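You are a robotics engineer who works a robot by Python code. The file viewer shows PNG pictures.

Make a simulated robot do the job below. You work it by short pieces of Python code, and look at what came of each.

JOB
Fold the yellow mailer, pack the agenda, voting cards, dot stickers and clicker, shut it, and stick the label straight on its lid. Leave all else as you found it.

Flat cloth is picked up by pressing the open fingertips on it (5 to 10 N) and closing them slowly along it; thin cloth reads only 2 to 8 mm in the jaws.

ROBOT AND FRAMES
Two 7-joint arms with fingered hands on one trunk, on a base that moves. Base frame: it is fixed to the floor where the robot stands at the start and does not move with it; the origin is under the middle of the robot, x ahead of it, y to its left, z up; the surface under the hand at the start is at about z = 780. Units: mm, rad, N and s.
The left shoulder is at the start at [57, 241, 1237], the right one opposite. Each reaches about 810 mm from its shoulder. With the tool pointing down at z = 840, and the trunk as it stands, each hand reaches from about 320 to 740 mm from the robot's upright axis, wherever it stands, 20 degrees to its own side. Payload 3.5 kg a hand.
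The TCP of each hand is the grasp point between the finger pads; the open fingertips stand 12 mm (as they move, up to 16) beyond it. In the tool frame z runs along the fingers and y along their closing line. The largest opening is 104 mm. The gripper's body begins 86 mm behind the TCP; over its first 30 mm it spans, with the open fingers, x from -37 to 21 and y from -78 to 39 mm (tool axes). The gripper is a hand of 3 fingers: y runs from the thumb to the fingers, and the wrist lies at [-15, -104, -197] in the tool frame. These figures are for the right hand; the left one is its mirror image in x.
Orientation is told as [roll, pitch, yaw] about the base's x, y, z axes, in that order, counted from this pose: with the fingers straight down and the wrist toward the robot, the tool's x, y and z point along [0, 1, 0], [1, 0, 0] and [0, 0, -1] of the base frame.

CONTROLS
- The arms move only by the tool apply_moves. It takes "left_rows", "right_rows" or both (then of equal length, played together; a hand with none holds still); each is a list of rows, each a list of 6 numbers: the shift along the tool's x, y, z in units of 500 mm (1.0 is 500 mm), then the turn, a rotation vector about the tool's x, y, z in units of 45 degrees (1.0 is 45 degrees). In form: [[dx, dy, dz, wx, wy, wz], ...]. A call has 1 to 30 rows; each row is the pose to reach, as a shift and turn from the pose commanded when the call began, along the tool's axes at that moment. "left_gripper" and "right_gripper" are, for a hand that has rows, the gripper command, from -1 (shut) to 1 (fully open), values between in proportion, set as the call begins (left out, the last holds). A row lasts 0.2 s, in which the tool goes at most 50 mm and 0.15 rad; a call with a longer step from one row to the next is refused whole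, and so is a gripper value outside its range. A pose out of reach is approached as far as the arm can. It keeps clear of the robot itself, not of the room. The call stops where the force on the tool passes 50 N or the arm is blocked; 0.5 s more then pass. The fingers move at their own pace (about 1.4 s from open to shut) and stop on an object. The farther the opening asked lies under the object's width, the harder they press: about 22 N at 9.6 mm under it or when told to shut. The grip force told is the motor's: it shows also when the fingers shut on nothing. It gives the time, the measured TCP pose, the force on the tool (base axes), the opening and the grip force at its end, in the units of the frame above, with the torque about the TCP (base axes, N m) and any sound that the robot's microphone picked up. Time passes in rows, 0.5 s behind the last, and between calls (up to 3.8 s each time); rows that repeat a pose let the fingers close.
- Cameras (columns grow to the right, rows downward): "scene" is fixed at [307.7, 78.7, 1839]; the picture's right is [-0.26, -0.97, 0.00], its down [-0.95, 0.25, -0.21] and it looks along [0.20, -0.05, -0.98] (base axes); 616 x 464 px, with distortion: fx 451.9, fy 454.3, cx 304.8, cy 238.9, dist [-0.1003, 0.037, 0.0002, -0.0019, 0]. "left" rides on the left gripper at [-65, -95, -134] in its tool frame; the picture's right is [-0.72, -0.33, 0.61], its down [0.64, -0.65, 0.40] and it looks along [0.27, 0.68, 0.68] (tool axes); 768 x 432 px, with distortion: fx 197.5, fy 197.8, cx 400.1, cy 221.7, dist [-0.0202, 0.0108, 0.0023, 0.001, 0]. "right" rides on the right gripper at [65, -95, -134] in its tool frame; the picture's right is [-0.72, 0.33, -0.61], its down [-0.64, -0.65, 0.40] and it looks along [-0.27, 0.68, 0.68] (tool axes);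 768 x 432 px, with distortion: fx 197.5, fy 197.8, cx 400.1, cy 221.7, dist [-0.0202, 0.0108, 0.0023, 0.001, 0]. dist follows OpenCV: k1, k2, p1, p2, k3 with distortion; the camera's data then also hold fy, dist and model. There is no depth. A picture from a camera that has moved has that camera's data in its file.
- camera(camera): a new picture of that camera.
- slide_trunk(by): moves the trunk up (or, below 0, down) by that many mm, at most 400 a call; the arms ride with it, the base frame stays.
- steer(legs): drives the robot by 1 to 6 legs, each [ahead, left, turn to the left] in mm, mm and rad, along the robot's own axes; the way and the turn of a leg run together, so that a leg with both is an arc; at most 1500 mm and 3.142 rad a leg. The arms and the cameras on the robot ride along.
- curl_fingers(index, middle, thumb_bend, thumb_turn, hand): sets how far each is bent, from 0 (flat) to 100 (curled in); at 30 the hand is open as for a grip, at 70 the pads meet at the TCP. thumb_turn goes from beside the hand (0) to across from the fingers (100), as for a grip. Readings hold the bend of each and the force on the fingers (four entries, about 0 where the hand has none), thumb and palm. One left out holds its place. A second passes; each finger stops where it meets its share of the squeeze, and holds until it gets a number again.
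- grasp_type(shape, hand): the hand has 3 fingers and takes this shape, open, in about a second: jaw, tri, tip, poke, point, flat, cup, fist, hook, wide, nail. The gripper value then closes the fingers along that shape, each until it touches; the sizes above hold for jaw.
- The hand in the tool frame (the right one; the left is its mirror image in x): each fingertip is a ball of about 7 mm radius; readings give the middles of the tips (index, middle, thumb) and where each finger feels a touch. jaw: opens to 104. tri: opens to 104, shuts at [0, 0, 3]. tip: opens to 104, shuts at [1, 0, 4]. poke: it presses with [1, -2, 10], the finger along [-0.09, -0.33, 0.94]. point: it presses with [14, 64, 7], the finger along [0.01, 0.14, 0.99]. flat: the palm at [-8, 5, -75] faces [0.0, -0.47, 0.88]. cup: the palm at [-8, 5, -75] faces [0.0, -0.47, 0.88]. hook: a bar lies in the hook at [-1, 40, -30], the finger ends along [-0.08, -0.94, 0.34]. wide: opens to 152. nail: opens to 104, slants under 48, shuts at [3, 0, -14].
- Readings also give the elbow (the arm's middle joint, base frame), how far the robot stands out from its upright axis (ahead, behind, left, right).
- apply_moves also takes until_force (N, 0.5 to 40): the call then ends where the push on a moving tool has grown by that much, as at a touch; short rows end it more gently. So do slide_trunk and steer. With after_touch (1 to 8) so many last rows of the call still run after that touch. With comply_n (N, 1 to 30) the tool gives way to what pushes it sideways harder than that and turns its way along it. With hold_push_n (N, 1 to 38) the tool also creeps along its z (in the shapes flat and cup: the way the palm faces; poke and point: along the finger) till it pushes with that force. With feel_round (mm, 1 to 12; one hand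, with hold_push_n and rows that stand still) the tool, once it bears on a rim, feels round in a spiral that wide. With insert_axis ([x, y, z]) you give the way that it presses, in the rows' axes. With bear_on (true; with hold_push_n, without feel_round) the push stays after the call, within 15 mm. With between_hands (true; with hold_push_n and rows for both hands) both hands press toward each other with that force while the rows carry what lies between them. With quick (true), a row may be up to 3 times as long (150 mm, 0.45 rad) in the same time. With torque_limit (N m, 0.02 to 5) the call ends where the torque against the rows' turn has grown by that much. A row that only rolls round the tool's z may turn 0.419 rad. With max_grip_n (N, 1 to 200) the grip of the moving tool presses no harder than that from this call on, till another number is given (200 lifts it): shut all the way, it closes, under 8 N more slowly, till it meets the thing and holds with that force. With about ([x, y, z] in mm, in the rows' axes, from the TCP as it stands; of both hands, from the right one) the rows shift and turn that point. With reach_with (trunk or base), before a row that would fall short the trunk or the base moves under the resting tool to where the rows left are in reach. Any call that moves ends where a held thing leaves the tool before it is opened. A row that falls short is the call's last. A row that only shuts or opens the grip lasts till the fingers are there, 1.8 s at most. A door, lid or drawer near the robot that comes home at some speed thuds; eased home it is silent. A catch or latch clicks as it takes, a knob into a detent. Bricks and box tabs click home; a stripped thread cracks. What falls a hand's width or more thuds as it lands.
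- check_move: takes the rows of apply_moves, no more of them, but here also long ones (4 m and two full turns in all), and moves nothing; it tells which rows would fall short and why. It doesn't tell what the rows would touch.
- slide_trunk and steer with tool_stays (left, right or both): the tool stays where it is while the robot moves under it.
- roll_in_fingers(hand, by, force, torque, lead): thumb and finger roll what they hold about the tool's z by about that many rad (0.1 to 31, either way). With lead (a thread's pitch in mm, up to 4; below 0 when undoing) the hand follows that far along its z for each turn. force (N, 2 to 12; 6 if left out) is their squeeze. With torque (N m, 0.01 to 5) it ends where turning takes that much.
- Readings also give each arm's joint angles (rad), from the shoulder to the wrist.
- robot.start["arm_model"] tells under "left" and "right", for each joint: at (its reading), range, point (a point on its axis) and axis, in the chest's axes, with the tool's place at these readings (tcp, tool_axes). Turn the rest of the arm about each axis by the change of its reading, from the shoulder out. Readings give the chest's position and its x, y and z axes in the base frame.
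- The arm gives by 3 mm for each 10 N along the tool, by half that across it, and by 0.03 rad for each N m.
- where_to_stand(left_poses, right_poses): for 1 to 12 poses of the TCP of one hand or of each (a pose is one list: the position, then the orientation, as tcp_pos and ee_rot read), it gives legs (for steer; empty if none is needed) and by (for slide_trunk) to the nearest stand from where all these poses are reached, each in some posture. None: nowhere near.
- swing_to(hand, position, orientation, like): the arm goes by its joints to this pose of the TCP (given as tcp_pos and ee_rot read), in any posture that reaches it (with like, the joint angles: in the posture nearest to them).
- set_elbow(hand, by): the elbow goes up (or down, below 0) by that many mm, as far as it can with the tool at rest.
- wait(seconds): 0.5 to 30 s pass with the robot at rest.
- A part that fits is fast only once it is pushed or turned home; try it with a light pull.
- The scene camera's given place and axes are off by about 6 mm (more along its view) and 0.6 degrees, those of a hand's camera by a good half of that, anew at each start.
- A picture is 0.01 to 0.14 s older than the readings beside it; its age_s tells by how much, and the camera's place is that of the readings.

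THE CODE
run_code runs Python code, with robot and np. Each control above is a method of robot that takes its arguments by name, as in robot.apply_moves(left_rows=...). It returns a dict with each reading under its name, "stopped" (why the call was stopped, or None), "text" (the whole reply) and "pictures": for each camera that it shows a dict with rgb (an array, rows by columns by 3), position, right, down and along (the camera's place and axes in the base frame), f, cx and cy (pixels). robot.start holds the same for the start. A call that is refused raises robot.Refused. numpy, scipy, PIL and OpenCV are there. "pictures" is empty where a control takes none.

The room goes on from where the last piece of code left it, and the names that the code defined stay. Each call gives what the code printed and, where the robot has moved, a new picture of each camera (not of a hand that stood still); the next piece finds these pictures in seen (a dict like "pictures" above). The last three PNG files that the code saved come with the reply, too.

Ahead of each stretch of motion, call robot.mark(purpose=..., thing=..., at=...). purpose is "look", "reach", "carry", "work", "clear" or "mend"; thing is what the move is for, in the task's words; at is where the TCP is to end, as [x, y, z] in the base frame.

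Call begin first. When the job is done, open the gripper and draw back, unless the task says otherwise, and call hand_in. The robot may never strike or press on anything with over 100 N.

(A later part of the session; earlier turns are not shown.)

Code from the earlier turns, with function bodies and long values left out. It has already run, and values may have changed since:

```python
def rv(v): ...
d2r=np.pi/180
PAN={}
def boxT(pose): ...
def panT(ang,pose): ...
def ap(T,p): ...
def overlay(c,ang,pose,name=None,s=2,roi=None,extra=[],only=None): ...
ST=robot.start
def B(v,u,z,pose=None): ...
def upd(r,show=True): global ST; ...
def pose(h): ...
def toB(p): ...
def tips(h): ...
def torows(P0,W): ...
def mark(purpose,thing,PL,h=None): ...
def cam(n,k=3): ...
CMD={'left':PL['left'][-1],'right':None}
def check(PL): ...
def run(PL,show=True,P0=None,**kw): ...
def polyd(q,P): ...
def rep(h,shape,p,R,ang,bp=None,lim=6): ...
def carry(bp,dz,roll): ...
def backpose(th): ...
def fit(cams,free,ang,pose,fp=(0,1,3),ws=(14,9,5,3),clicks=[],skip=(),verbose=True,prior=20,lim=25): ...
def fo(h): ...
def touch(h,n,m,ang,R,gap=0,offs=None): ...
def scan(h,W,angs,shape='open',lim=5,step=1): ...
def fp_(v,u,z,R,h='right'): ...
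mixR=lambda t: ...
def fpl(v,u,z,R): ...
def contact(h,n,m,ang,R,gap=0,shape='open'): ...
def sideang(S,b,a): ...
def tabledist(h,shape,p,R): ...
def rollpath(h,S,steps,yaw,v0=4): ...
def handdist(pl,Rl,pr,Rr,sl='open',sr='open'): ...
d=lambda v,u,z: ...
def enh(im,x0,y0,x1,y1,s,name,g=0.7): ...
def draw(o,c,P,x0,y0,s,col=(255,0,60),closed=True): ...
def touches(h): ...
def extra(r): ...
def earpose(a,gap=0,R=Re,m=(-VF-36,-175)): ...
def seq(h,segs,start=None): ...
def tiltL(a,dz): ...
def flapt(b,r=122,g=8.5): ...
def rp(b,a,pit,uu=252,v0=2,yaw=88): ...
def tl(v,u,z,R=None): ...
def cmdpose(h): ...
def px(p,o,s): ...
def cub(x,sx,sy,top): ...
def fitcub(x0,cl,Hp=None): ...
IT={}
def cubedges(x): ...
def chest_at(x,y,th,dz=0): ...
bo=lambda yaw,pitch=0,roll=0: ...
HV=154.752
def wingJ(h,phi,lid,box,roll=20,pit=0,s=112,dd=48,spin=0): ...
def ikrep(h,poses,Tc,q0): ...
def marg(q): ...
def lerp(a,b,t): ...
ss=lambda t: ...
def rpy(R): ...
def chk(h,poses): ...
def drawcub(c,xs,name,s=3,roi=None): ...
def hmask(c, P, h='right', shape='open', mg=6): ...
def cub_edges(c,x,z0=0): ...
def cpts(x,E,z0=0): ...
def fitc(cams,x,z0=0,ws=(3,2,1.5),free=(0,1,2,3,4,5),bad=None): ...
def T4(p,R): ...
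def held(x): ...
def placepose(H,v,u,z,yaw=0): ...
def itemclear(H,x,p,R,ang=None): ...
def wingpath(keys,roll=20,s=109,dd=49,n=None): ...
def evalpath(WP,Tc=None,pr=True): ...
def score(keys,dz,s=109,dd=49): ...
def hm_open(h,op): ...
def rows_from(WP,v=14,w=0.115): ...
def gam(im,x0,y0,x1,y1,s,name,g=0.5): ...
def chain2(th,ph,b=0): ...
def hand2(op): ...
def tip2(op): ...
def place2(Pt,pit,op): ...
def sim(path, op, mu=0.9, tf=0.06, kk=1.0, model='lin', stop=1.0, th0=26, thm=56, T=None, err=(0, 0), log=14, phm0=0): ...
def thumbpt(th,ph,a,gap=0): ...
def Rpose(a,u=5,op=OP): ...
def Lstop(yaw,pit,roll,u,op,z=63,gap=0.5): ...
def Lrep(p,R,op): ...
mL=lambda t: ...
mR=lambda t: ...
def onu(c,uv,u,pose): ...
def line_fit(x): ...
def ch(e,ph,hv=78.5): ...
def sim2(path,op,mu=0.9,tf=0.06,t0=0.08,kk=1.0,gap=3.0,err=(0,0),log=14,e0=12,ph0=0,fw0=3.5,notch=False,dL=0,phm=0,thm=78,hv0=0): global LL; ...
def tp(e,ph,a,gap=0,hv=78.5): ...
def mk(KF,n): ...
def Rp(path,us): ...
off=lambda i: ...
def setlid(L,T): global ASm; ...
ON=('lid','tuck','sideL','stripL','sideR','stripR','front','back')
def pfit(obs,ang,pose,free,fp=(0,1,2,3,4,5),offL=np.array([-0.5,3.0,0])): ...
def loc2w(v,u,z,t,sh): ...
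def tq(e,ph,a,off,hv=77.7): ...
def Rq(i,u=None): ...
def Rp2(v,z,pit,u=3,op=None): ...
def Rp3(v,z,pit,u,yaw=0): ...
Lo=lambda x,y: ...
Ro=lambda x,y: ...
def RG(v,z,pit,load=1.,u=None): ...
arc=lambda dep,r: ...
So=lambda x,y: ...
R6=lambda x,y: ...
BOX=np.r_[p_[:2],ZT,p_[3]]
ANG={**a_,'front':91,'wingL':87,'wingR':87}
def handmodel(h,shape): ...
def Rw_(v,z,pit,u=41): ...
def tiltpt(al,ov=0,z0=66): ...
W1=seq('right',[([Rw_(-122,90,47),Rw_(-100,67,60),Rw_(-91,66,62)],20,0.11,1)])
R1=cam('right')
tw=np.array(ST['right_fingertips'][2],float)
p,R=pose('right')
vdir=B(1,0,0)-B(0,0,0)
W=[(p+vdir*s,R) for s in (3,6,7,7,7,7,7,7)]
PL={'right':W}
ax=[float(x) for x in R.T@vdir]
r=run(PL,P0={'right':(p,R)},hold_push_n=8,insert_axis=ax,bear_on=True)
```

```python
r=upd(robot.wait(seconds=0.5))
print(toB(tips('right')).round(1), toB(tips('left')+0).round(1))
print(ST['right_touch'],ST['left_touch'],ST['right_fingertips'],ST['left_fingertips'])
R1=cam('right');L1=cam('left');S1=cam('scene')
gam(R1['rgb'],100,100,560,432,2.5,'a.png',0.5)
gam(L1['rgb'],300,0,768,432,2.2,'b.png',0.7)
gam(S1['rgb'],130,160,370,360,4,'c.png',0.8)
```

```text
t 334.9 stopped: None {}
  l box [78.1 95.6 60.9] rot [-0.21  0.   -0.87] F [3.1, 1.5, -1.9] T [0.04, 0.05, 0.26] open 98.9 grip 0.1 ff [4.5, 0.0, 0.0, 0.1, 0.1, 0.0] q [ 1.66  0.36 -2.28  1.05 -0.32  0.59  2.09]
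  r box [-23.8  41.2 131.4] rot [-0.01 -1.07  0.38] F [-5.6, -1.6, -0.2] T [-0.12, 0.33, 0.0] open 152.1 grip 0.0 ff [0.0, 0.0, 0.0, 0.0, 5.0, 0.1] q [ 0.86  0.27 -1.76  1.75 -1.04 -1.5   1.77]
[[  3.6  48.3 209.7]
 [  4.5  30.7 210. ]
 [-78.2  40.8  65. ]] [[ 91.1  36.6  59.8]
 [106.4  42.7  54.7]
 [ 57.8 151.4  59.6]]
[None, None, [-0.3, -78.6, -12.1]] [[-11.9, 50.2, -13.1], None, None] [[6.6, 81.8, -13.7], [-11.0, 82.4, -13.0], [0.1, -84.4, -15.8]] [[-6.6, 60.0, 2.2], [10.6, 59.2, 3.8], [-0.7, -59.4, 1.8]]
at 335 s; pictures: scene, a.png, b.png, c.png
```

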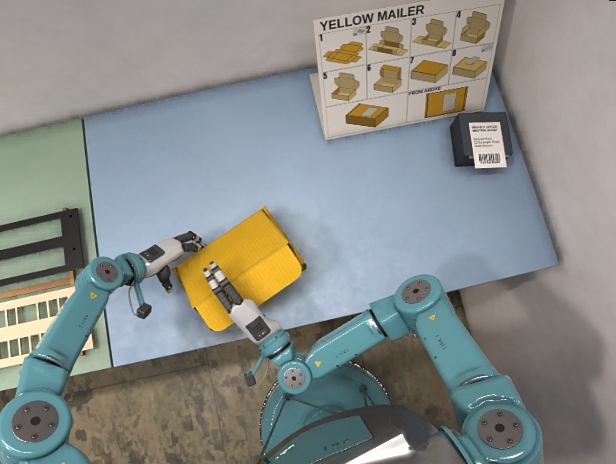

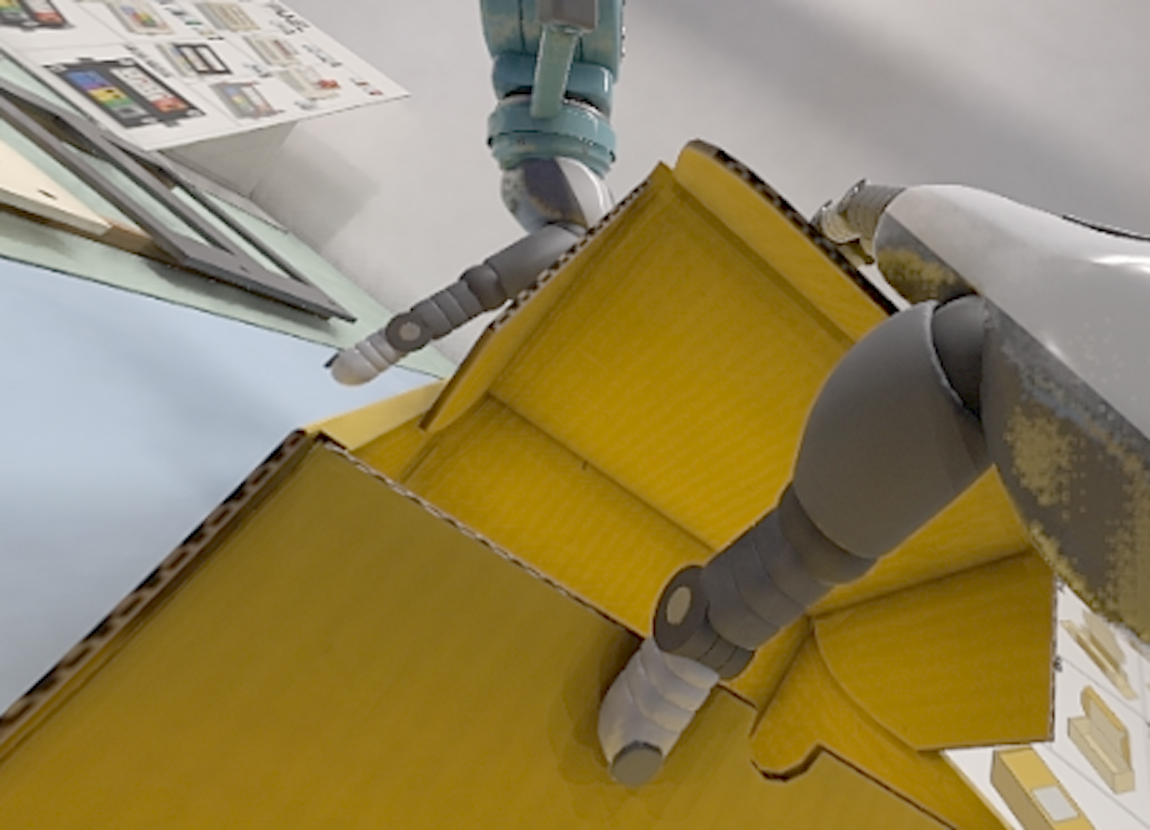

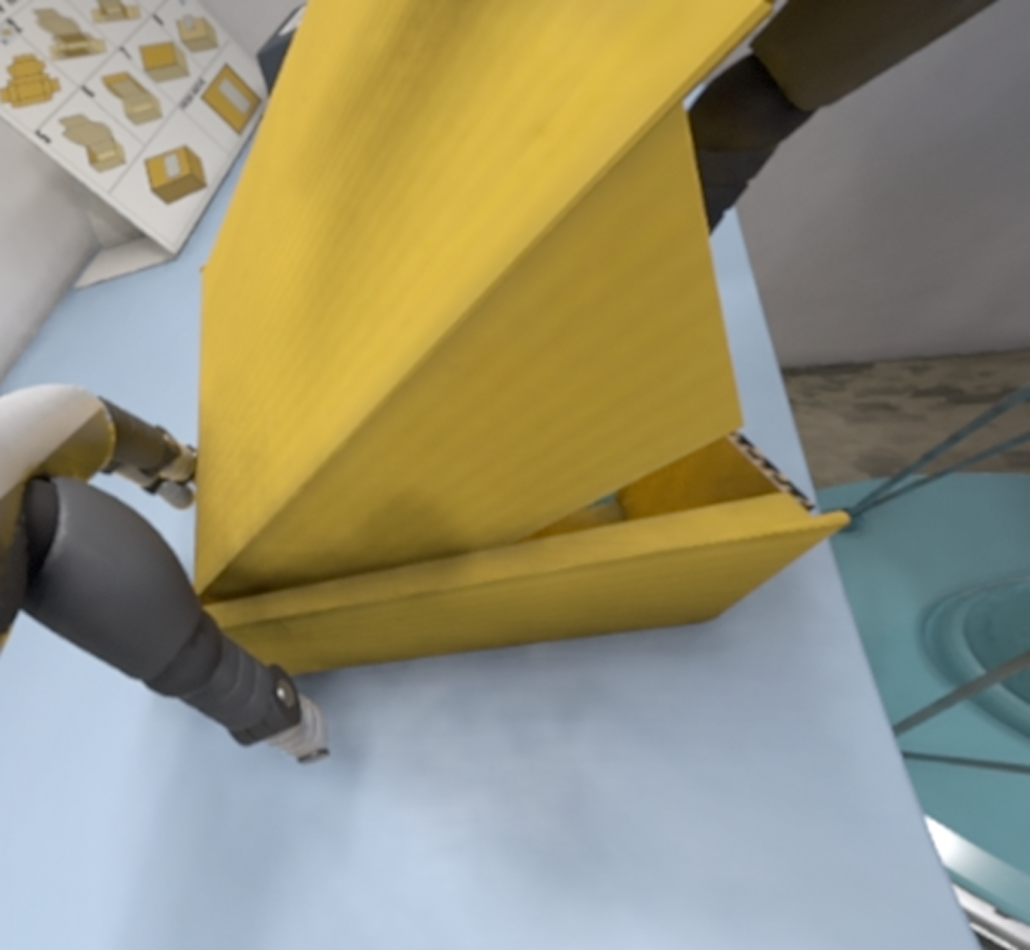

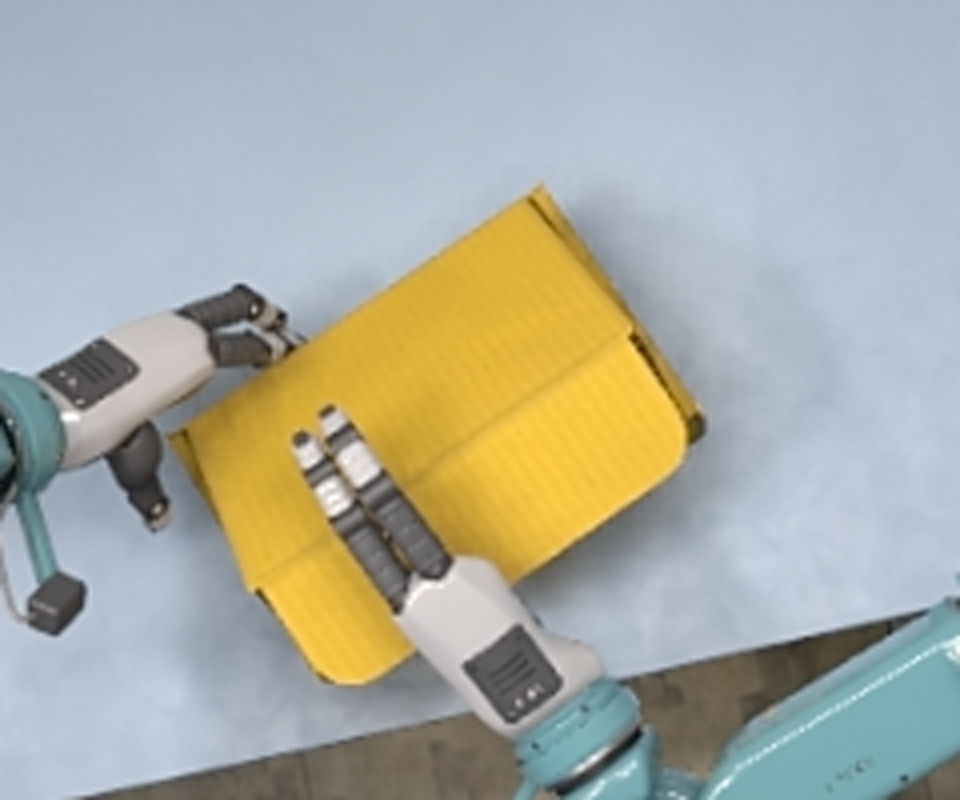

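```python
pL,RL=pose('left'); tl=toB(pL+RL@np.array(ST['left_touch'][0])); print('L touch',tl.round(1))
p0,R0_=pose('right'); udir=B(0,1,0)-B(0,0,0)
piv=B(83,41,75)
def tiltpose(a,p0=p0,R0_=R0_):
    Q=rv(udir*a*d2r)
    return piv+Q@(p0-piv)-np.array([0,0,3.5*a/24]),Q@R0_
for a in (0,12,24):
    p,R=tiltpose(a); print(a,toB(p+R@tw).round(1))
angs=[0,0,1,2.5,4.5,7,9.5,12,14.5,17,19,20.5,21.5,22,22,22,22]
W=[tiltpose(a) for a in angs]
PL={'right':W}
CMD['right']=None
rr=robot.check_move(right_rows=torows((p0,R0_),W)); print(rr['text'][:300])
```

```text
L touch [86.1 45.1 76. ]
0 [-77.4  41.5  65.9]
12 [-75.7  41.5  97.7]
24 [-67.2  41.5 128.4]
every row is in reach
right fingertips at the last pose, as now bent (base frame): [[521.0, 260.0, 1009.0], [529.0, 245.0, 1009.0], [404.0, 208.0, 903.0]]
at 335 s; pictures: scene
```

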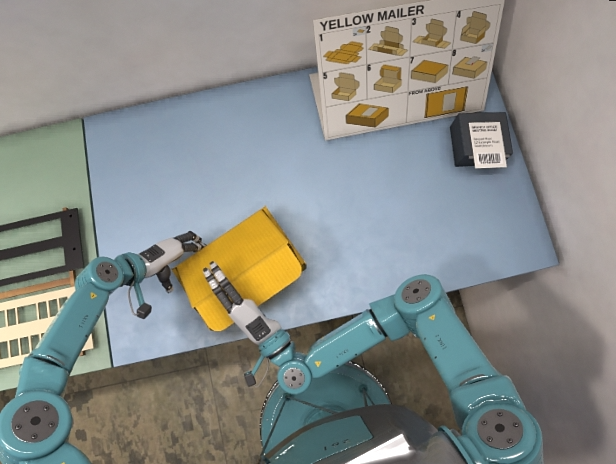

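```python
mark('mend','yellow mailer',PL)
ax=[float(x) for x in R0_.T@vdir]
r=run(PL,P0={'right':(p0,R0_)},hold_push_n=9,insert_axis=ax,bear_on=True)
print(toB(tips('right')).round(1), toB(tips('left')+0).round(1))
print(ST['right_touch'],ST['left_touch'])
R1=cam('right');L1=cam('left');S1=cam('scene')
gam(R1['rgb'],100,100,560,432,2.5,'a.png',0.5)
gam(L1['rgb'],300,0,768,432,2.2,'b.png',0.7)
gam(S1['rgb'],130,160,370,360,4,'c.png',0.7)
```

```text
t 338.7 stopped: None {}
  l box [78.4 96.6 59.6] rot [-0.21  0.01 -0.86] F [5.3, 2.8, -2.1] T [0.05, 0.14, 0.29] open 95.7 grip 0.0 ff [6.3, 0.1, 0.0, 0.0, 0.1, 0.0] q [ 1.66  0.36 -2.29  1.05 -0.32  0.59  2.09]
  r box [  5.2  40.6 164.8] rot [ 0.   -0.69  0.37] F [-5.7, -2.6, -0.1] T [-0.07, 0.24, 0.03] open 152.1 grip 0.1 ff [0.1, 0.0, 0.0, 0.0, 5.6, 0.0] q [ 0.97  0.28 -1.51  1.94 -0.44 -1.45  1.44]
[[ 59.7  47.3 227.3]
 [ 60.6  29.7 227.1]
 [-70.   40.5 123.4]] [[ 89.4  49.2  55. ]
 [107.1  44.   53.2]
 [ 57.7 152.3  58.4]]
[None, None, [0.0, -80.6, -11.8]] [[-11.2, 47.1, -11.5], None, None]
at 340 s; pictures: scene, right, a.png, b.png, c.png
```

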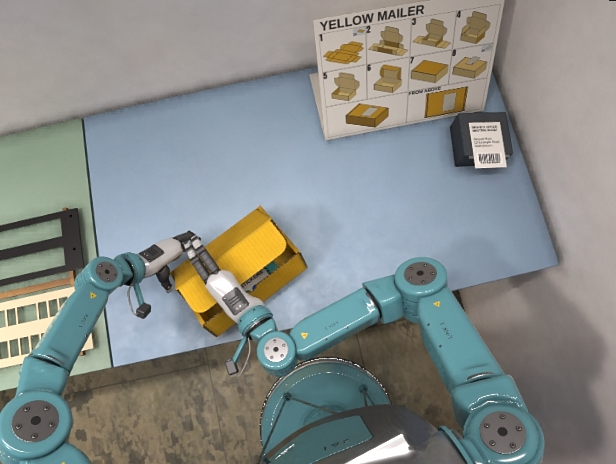

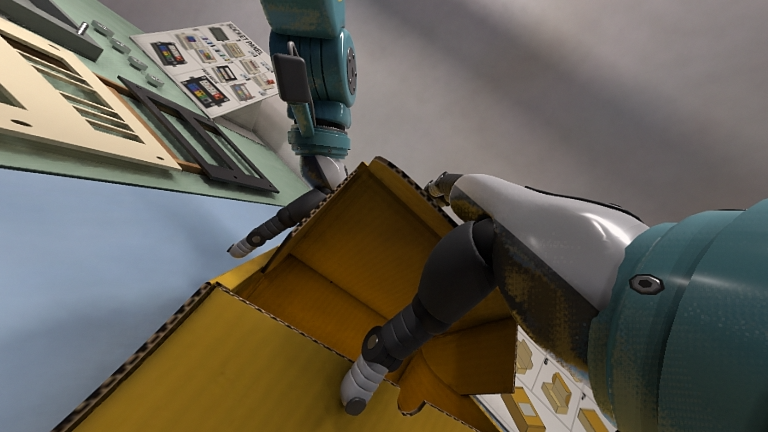

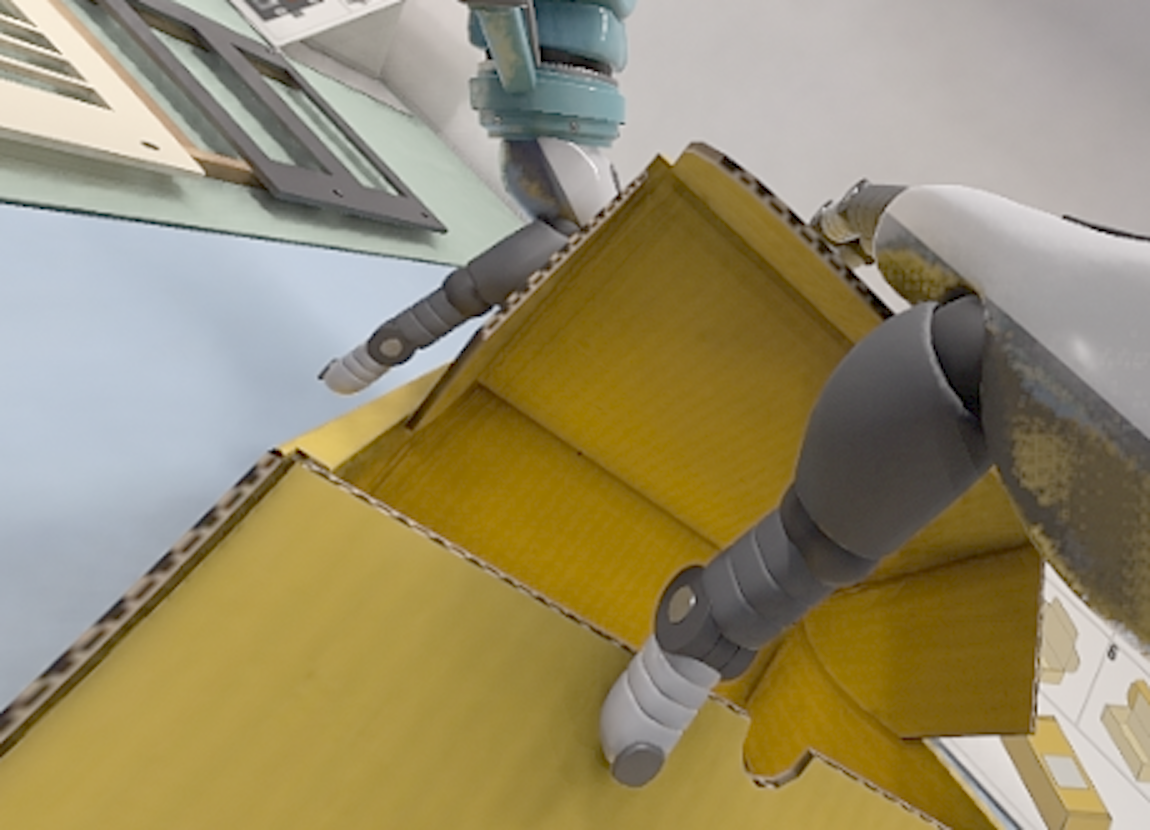

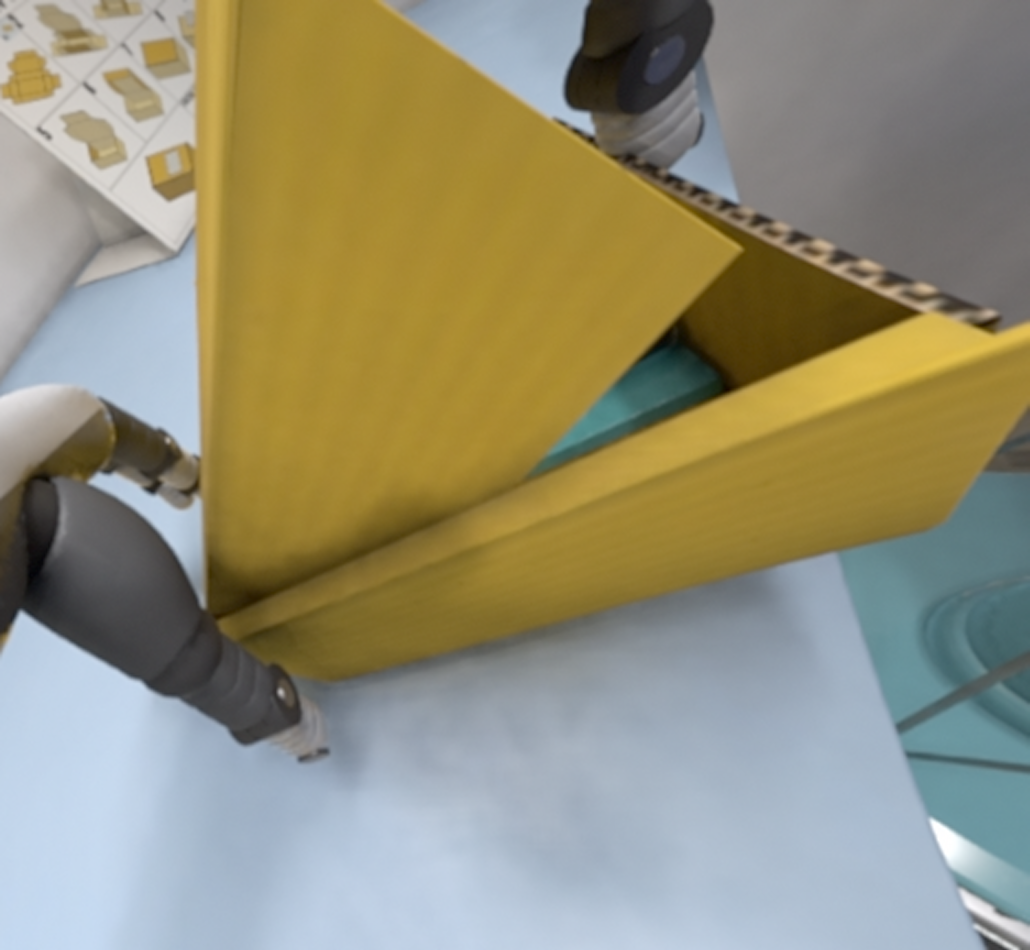

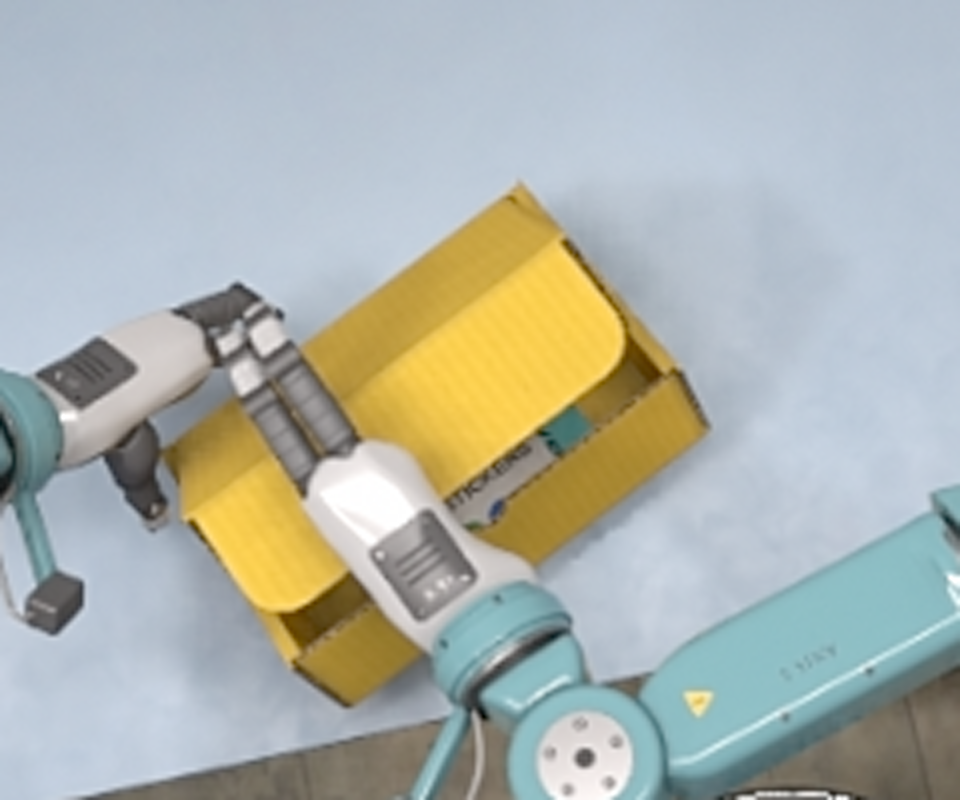

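```python
R1=cam('right',5);L1=cam('left',5);S1=cam('scene',6)
gam(L1['rgb'],520,90,700,250,6,'b.png',0.5)
gam(S1['rgb'],215,235,315,315,10,'c.png',0.6)
print(IT)
```

```text
{'stickers': array([671.581, -56.991,   0.173,  52.248,  98.796,   9.319]), 'agenda': array([ 612.9  , -240.1  ,   -0.107,  147.   ,  104.3  ,    9.   ]), 'cards': array([ 412.664, -150.748,   -0.295,   59.611,   88.996,   13.044]), 'clicker': array([ 435.294, -354.065,   -0.403,   31.572,  111.544,   12.5  ]), 'disp': array([ 640.469, -441.236,   -0.214,  106.623,  116.445,   73.032])}
at 343 s; pictures: b.png, c.png
```

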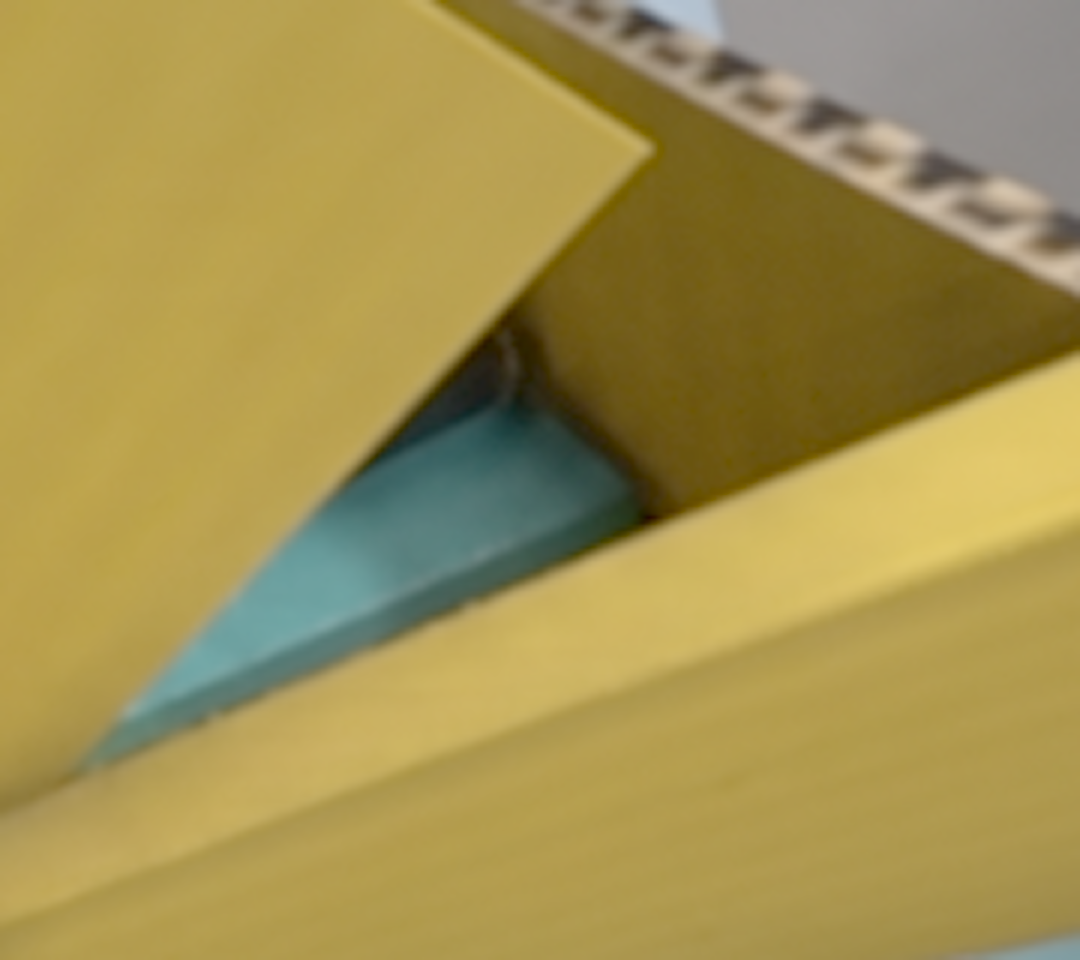

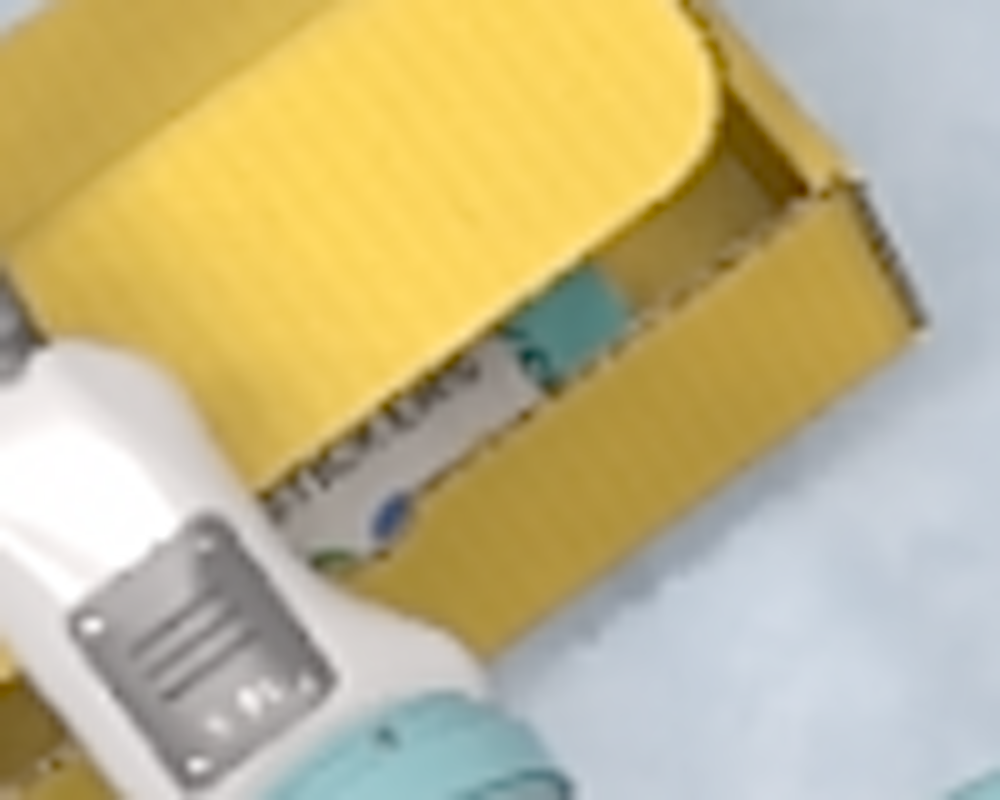

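```python
print(list(PAN.keys()), HV)
for n in ('front','back','lid','tuck','sideL'): print(n, np.round(PAN[n]['poly'],1).tolist())
pL,RL=pose('left'); print('L touch',toB(pL+RL@np.array(ST['left_touch'][0])).round(1))
gam(S1['rgb'],160,190,320,350,6,'c.png',0.7)
```

```text
['floor', 'front', 'back', 'lid', 'tuck', 'feL', 'beL', 'sideL', 'stripL', 'inL', 'wingL', 'feR', 'beR', 'sideR', 'stripR', 'inR', 'wingR'] 154.752
front [[-79.4, -120.0], [-79.4, 120.0], [-155.7, 120.0], [-155.7, 10.9], [-147.8, 7.9], [-144.8, 0.0], [-147.8, -7.9], [-155.7, -10.9], [-155.7, -120.0]]
back [[79.4, -120.0], [154.8, -120.0], [154.8, 120.0], [79.4, 120.0]]
lid [[154.8, -112.1], [310.3, -112.1], [310.3, 112.1], [154.8, 112.1]]
tuck [[310.3, -107.1], [360.7, -107.1], [372.3, -102.2], [377.2, -90.3], [377.2, 90.3], [372.3, 102.2], [360.7, 107.1], [310.3, 107.1]]
sideL [[-80.4, 123.0], [80.4, 123.0], [80.4, 198.4], [-80.4, 198.4]]
L touch [86.  49.3 72.9]
at 343 s; pictures: c.png
```

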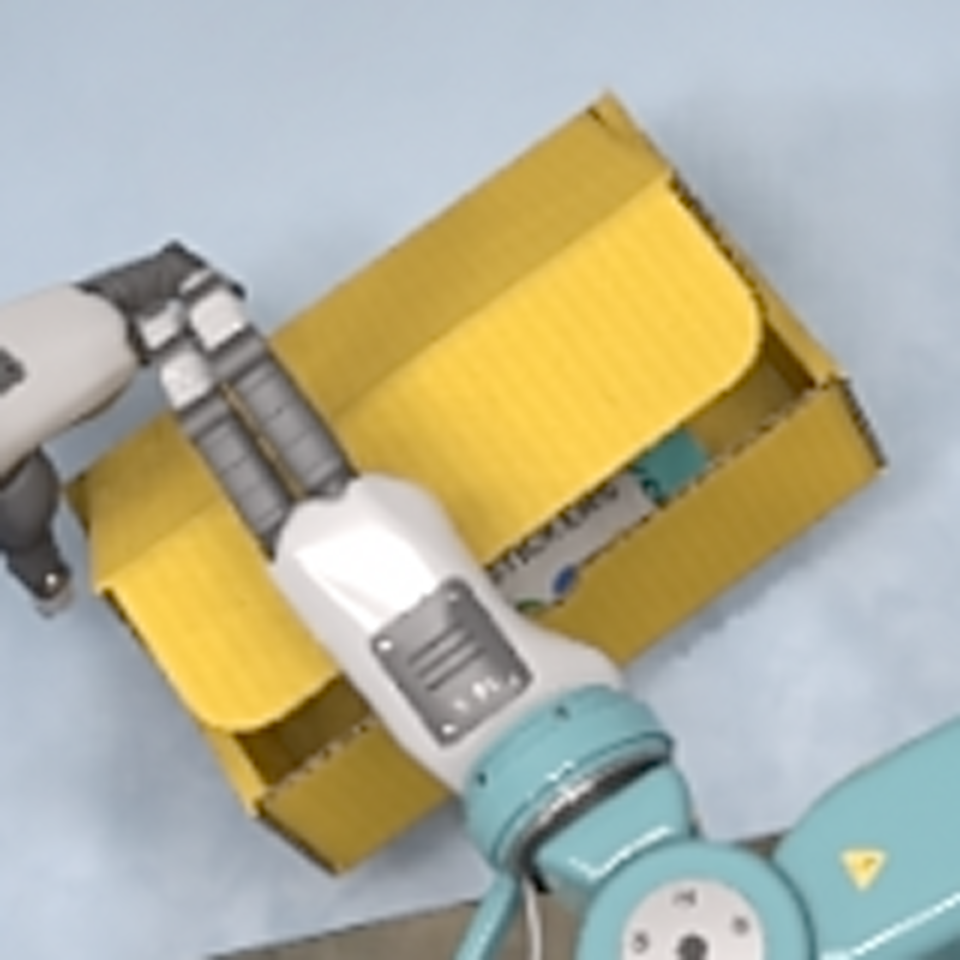

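```python
X,U,Z=79.4,124.5,78
def sp(x,y,x0=160,y0=190,s=6): return (x0+x/s,y0+y/s)
def lp(x,y): return (300+x/2.2,y/2.2)
obs=[(S1,'floor',[X+1,-U,Z],sp(606,90)),(S1,'floor',[X+1,U,Z],sp(64,484)),
(S1,'floor',[-X-1,-U,Z],sp(845,378)),(S1,'floor',[-X-1,U,Z],sp(252,815)),
(S1,'floor',[-X-1,-U,0],sp(888,465)),(S1,'floor',[-X-1,U,0],sp(335,878)),
(S1,'lid',[310.3,-112,0],sp(670,176)),(S1,'lid',[310.3,112,0],sp(95,592)),
(L1,'floor',[X,U,0],lp(330,680)),(L1,'floor',[-X-1,U,0],lp(945,523)),(L1,'floor',[X+1,U,Z],lp(215,622)),(L1,'floor',[-X-1,U,Z],lp(1040,322))]
a,p=pfit(obs,ANG,np.r_[BOX[:2]+[-15,-5],BOX[2]+30,BOX[3],0,0.38],['lid'])
BT=p; AT=a
print(np.degrees(p[4:]))
Ts=panT(a,p)
print('rear bottom',toB(ap(Ts['floor'],[[X,120,0],[X,-120,0]])).round(1),'hinge',toB(ap(Ts['lid'],[[HV,41,0]])).round(1))
overlay(L1,a,p+[-0.5,3,0,0,0,0],'a.png',2,(300,0,768,432),only=ON)
print(rep('left',98,*pose('left'),a,p+[-0.5,3,0,0,0,0],20))
print(rep('right','wide',*pose('right'),a,p,20))
```

```text
[468.492 188.554 811.166   0.377  -0.002   0.404] {'lid': 55.4} res [ 1.2  0.4  1.7  1.   1.9  1.9  0.5  0.7  5.3  2.1 10.5  0.4]
[-0.09  23.147]
rear bottom [[  57.7  120.    -1. ]
 [  59.2 -120.    -0.7]] hinge [[92.6 41.3 68.2]]
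{'back/index': -6.8, 'back/middle': 9.2, 'lid/index': -7.2, 'lid/middle': 9.2, 'lid/thumb': 4.5, 'beL/thumb': 8.0, 'sideL/thumb': 4.0, 'stripL/thumb': 4.0, 'inL/thumb': 10.7, 'wingL/thumb': 4.5}
{'front/thumb': -6.9, 'tuck/thumb': -0.7, 'tuck/palm': 7.9}
at 343 s; pictures: a.png
```

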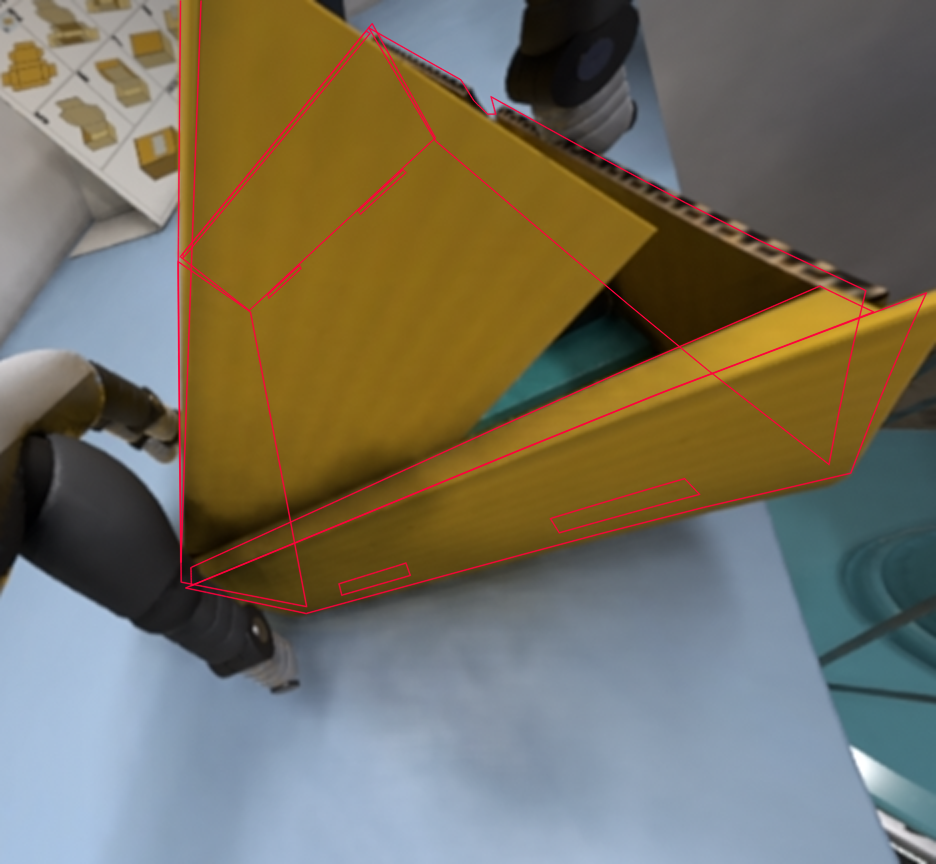

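```python
def hz(a): return 76.4*np.cos(a*d2r)+1.5*np.sin(a*d2r)
def tiltfrom(a0,a,p0,R0_):
    pv=B(86,41,hz(a0)+1); Q=rv(udir*(a-a0)*d2r)
    return pv+Q@(p0-pv)+np.array([0,0,hz(a)-hz(a0)]),Q@R0_
p0,R0_=pose('right')
W=[tiltfrom(23,a,p0,R0_) for a in (23.7,25,26.3,27.6,28.9,30,31,31.7,32,32,32,32)]
PL={'right':W}
print(robot.check_move(right_rows=torows((p0,R0_),W))['text'][:60])
mark('mend','yellow mailer',PL)
pd=rv(udir*20*d2r)@vdir
ax=[float(x) for x in R0_.T@pd]
r=run(PL,P0={'right':(p0,R0_)},hold_push_n=8,insert_axis=ax,bear_on=True)
print(toB(tips('right')).round(1), toB(tips('left')+0).round(1))
print(ST['right_touch'],ST['left_touch'])
R1=cam('right');L1=cam('left');S1=cam('scene',5)
gam(R1['rgb'],100,100,560,432,2.5,'a.png',0.5)
gam(L1['rgb'],300,0,768,432,2.2,'b.png',0.6)
gam(S1['rgb'],160,190,320,350,6,'c.png',0.7)
```

```text
every row is in reach
right fingertips at the last pose, as 
t 348.0 stopped: None {}
  l box [77.8 97.9 59. ] rot [-0.21  0.01 -0.86] F [4.1, 2.6, -3.3] T [0.11, 0.11, 0.27] open 96.6 grip 0.0 ff [5.9, 0.0, 0.0, 0.1, 0.0, 0.0] q [ 1.66  0.35 -2.29  1.05 -0.33  0.59  2.09]
  r box [ 19.2  40.5 171.2] rot [-0.   -0.54  0.38] F [-3.6, -3.6, 1.5] T [-0.09, 0.24, 0.01] open 152.1 grip 0.1 ff [0.1, 0.0, 0.1, 0.1, 5.2, 0.0] q [ 1.03  0.25 -1.4   1.91 -0.19 -1.45  1.32]
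[[ 82.5  47.5 224.7]
 [ 83.5  29.9 224.5]
 [-60.9  40.4 141.3]] [[ 88.2  47.6  55.3]
 [106.5  45.3  52.6]
 [ 57.1 153.6  57.9]]
[None, None, [-0.1, -80.6, -11.5]] [[-11.3, 49.1, -5.1], None, None]
at 349 s; pictures: scene, right, a.png, b.png, c.png
```

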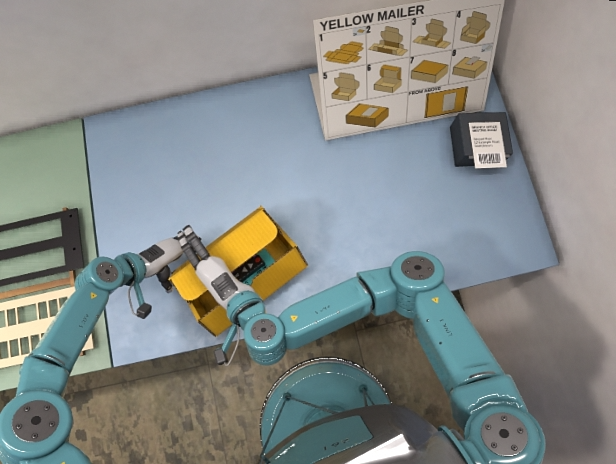

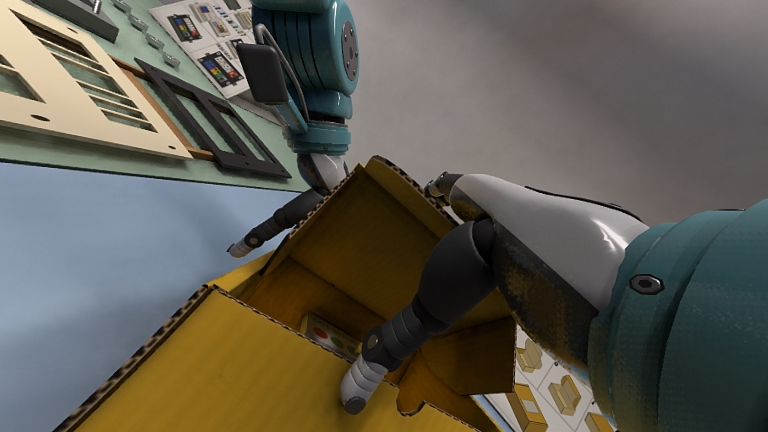

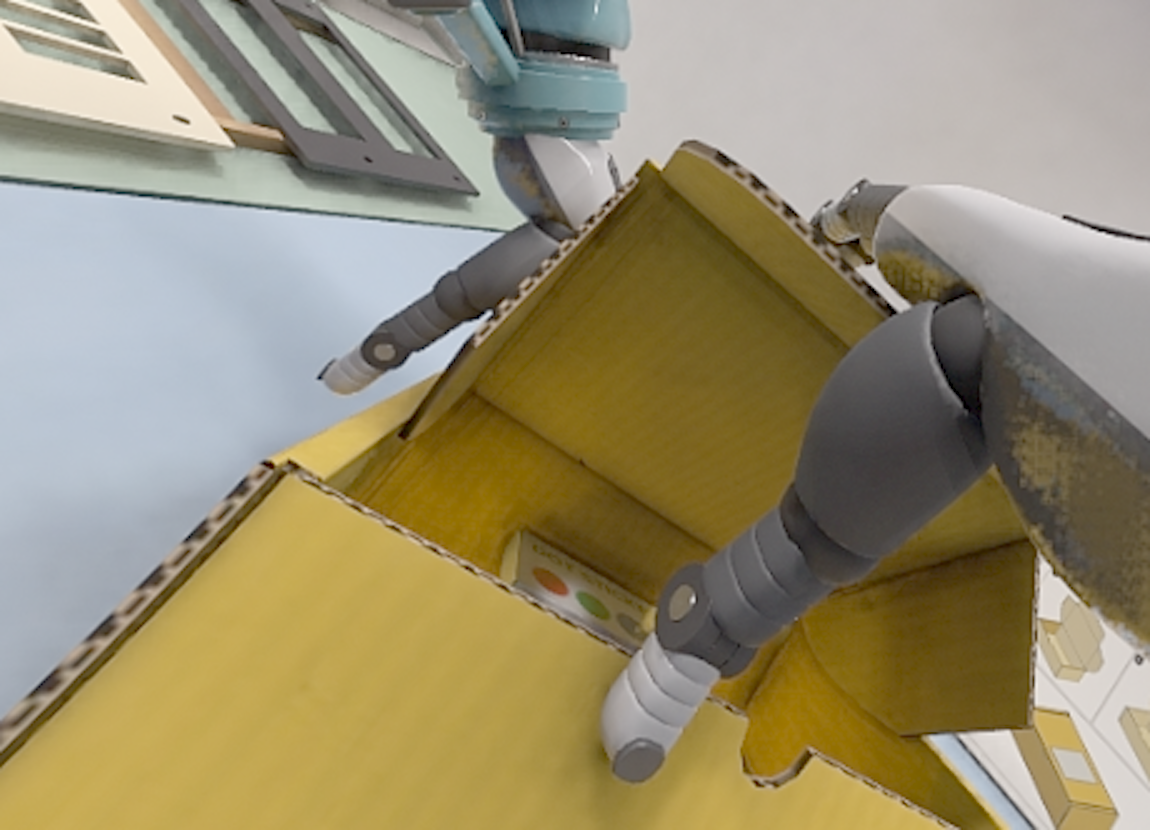

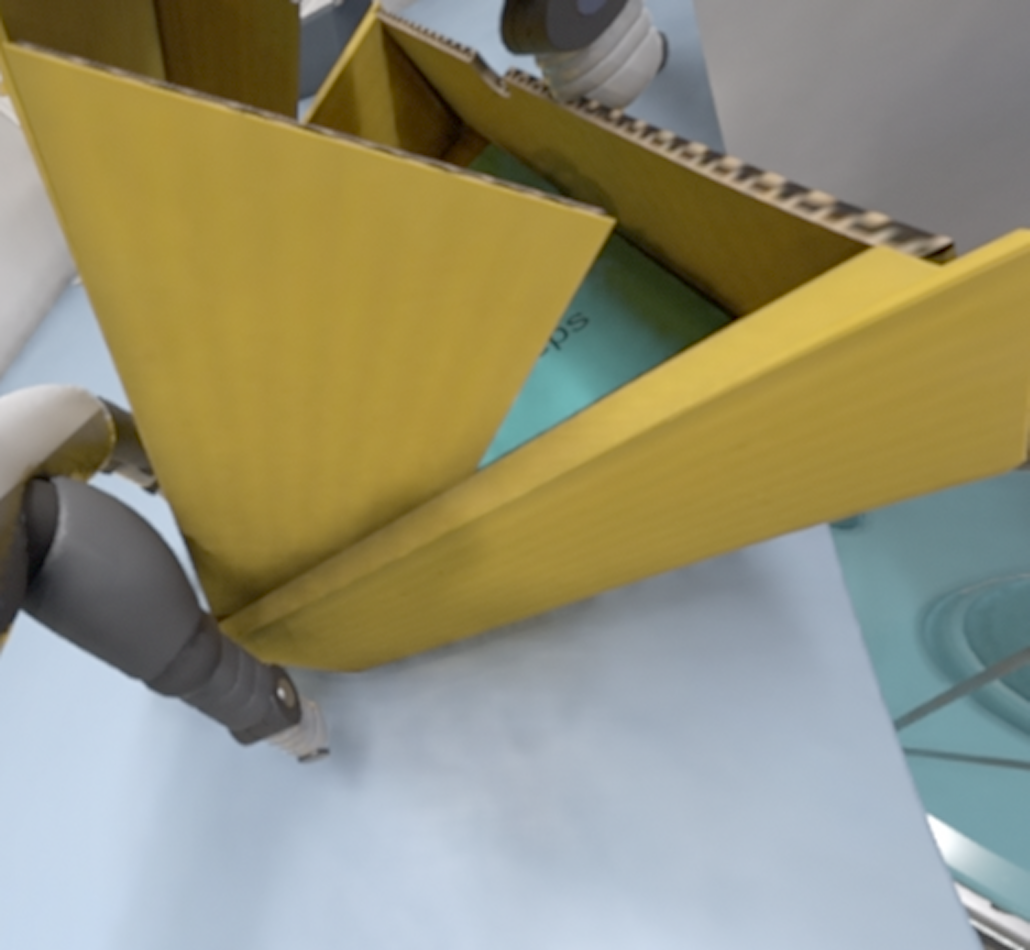

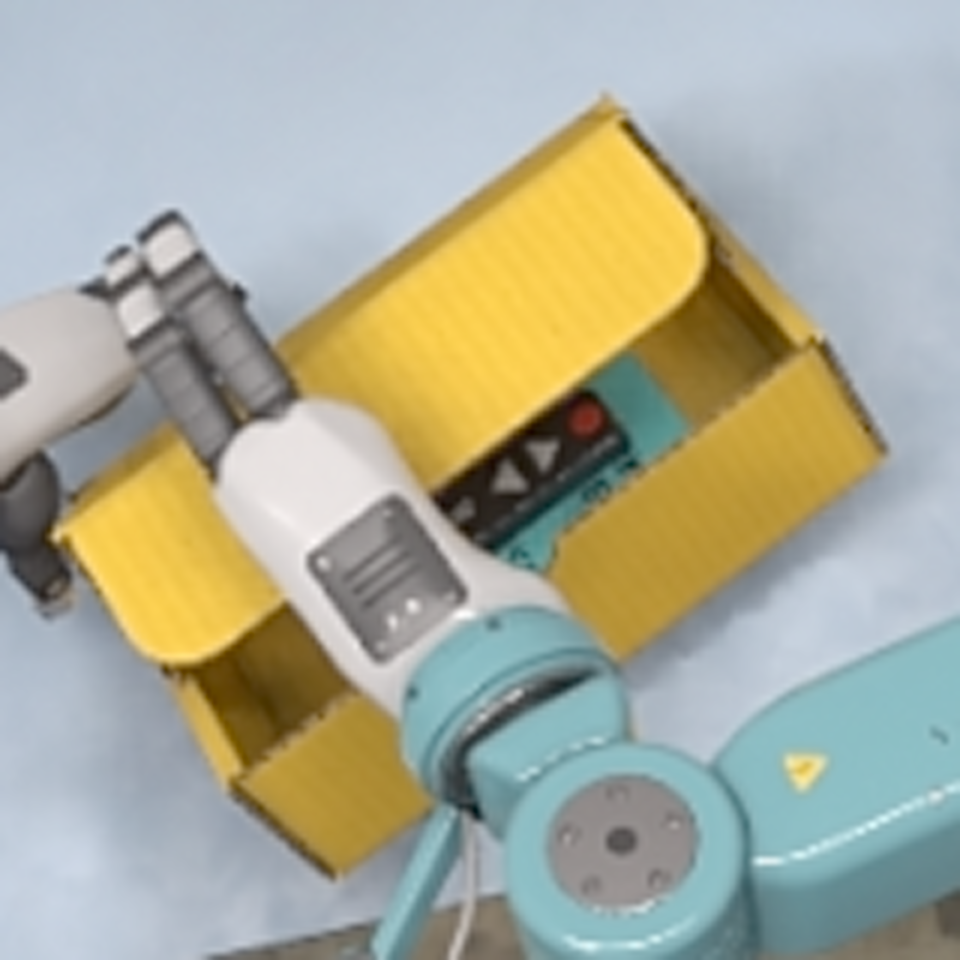

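```python
R1=cam('right',5);L1=cam('left',6);S1=cam('scene',6)
obs=[(S1,'floor',[X+1,-U,Z],sp(606,92)),(S1,'floor',[X+1,U,Z],sp(70,494)),
(S1,'floor',[-X-1,-U,Z],sp(822,338)),(S1,'floor',[-X-1,U,Z],sp(226,784)),
(S1,'floor',[-X-1,-U,0],sp(889,455)),(S1,'floor',[-X-1,U,0],sp(336,880)),
(S1,'lid',[310.3,-112,0],sp(618,112)),(S1,'lid',[310.3,112,0],sp(52,536)),
(L1,'floor',[X,U,0],lp(350,671)),(L1,'floor',[-X-1,U,0],lp(1024,465)),(L1,'floor',[X+1,U,Z],lp(218,624)),(L1,'floor',[-X,-116,Z],lp(378,12))]
a,p=pfit(obs,AT,BT,['lid'])
BT=p; AT=a
print(np.degrees(p[4:]))
pl=p+[-0.5,3,0,0,0,0]
ex=[ap(boxT(pl),[[-78,-73,12],[-78,73,12],[26,73,12],[26,-73,12]])]
overlay(L1,{**a,'front':92},pl,'a.png',5,(440,0,680,200),extra=ex,only=['front'])
gam(L1['rgb'],440,0,680,200,5,'b.png',0.45)
gam(R1['rgb'],270,270,420,390,7,'c.png',0.45)
```

```text
[464.143 187.233 818.343   0.393   0.009   0.531] {'lid': 52.9} res [ 0.5  0.7  1.2  1.3  1.6  0.9  1.7  1.   5.8  0.4 10.9  1.2]
[ 0.537 30.396]
at 352 s; pictures: a.png, b.png, c.png
```

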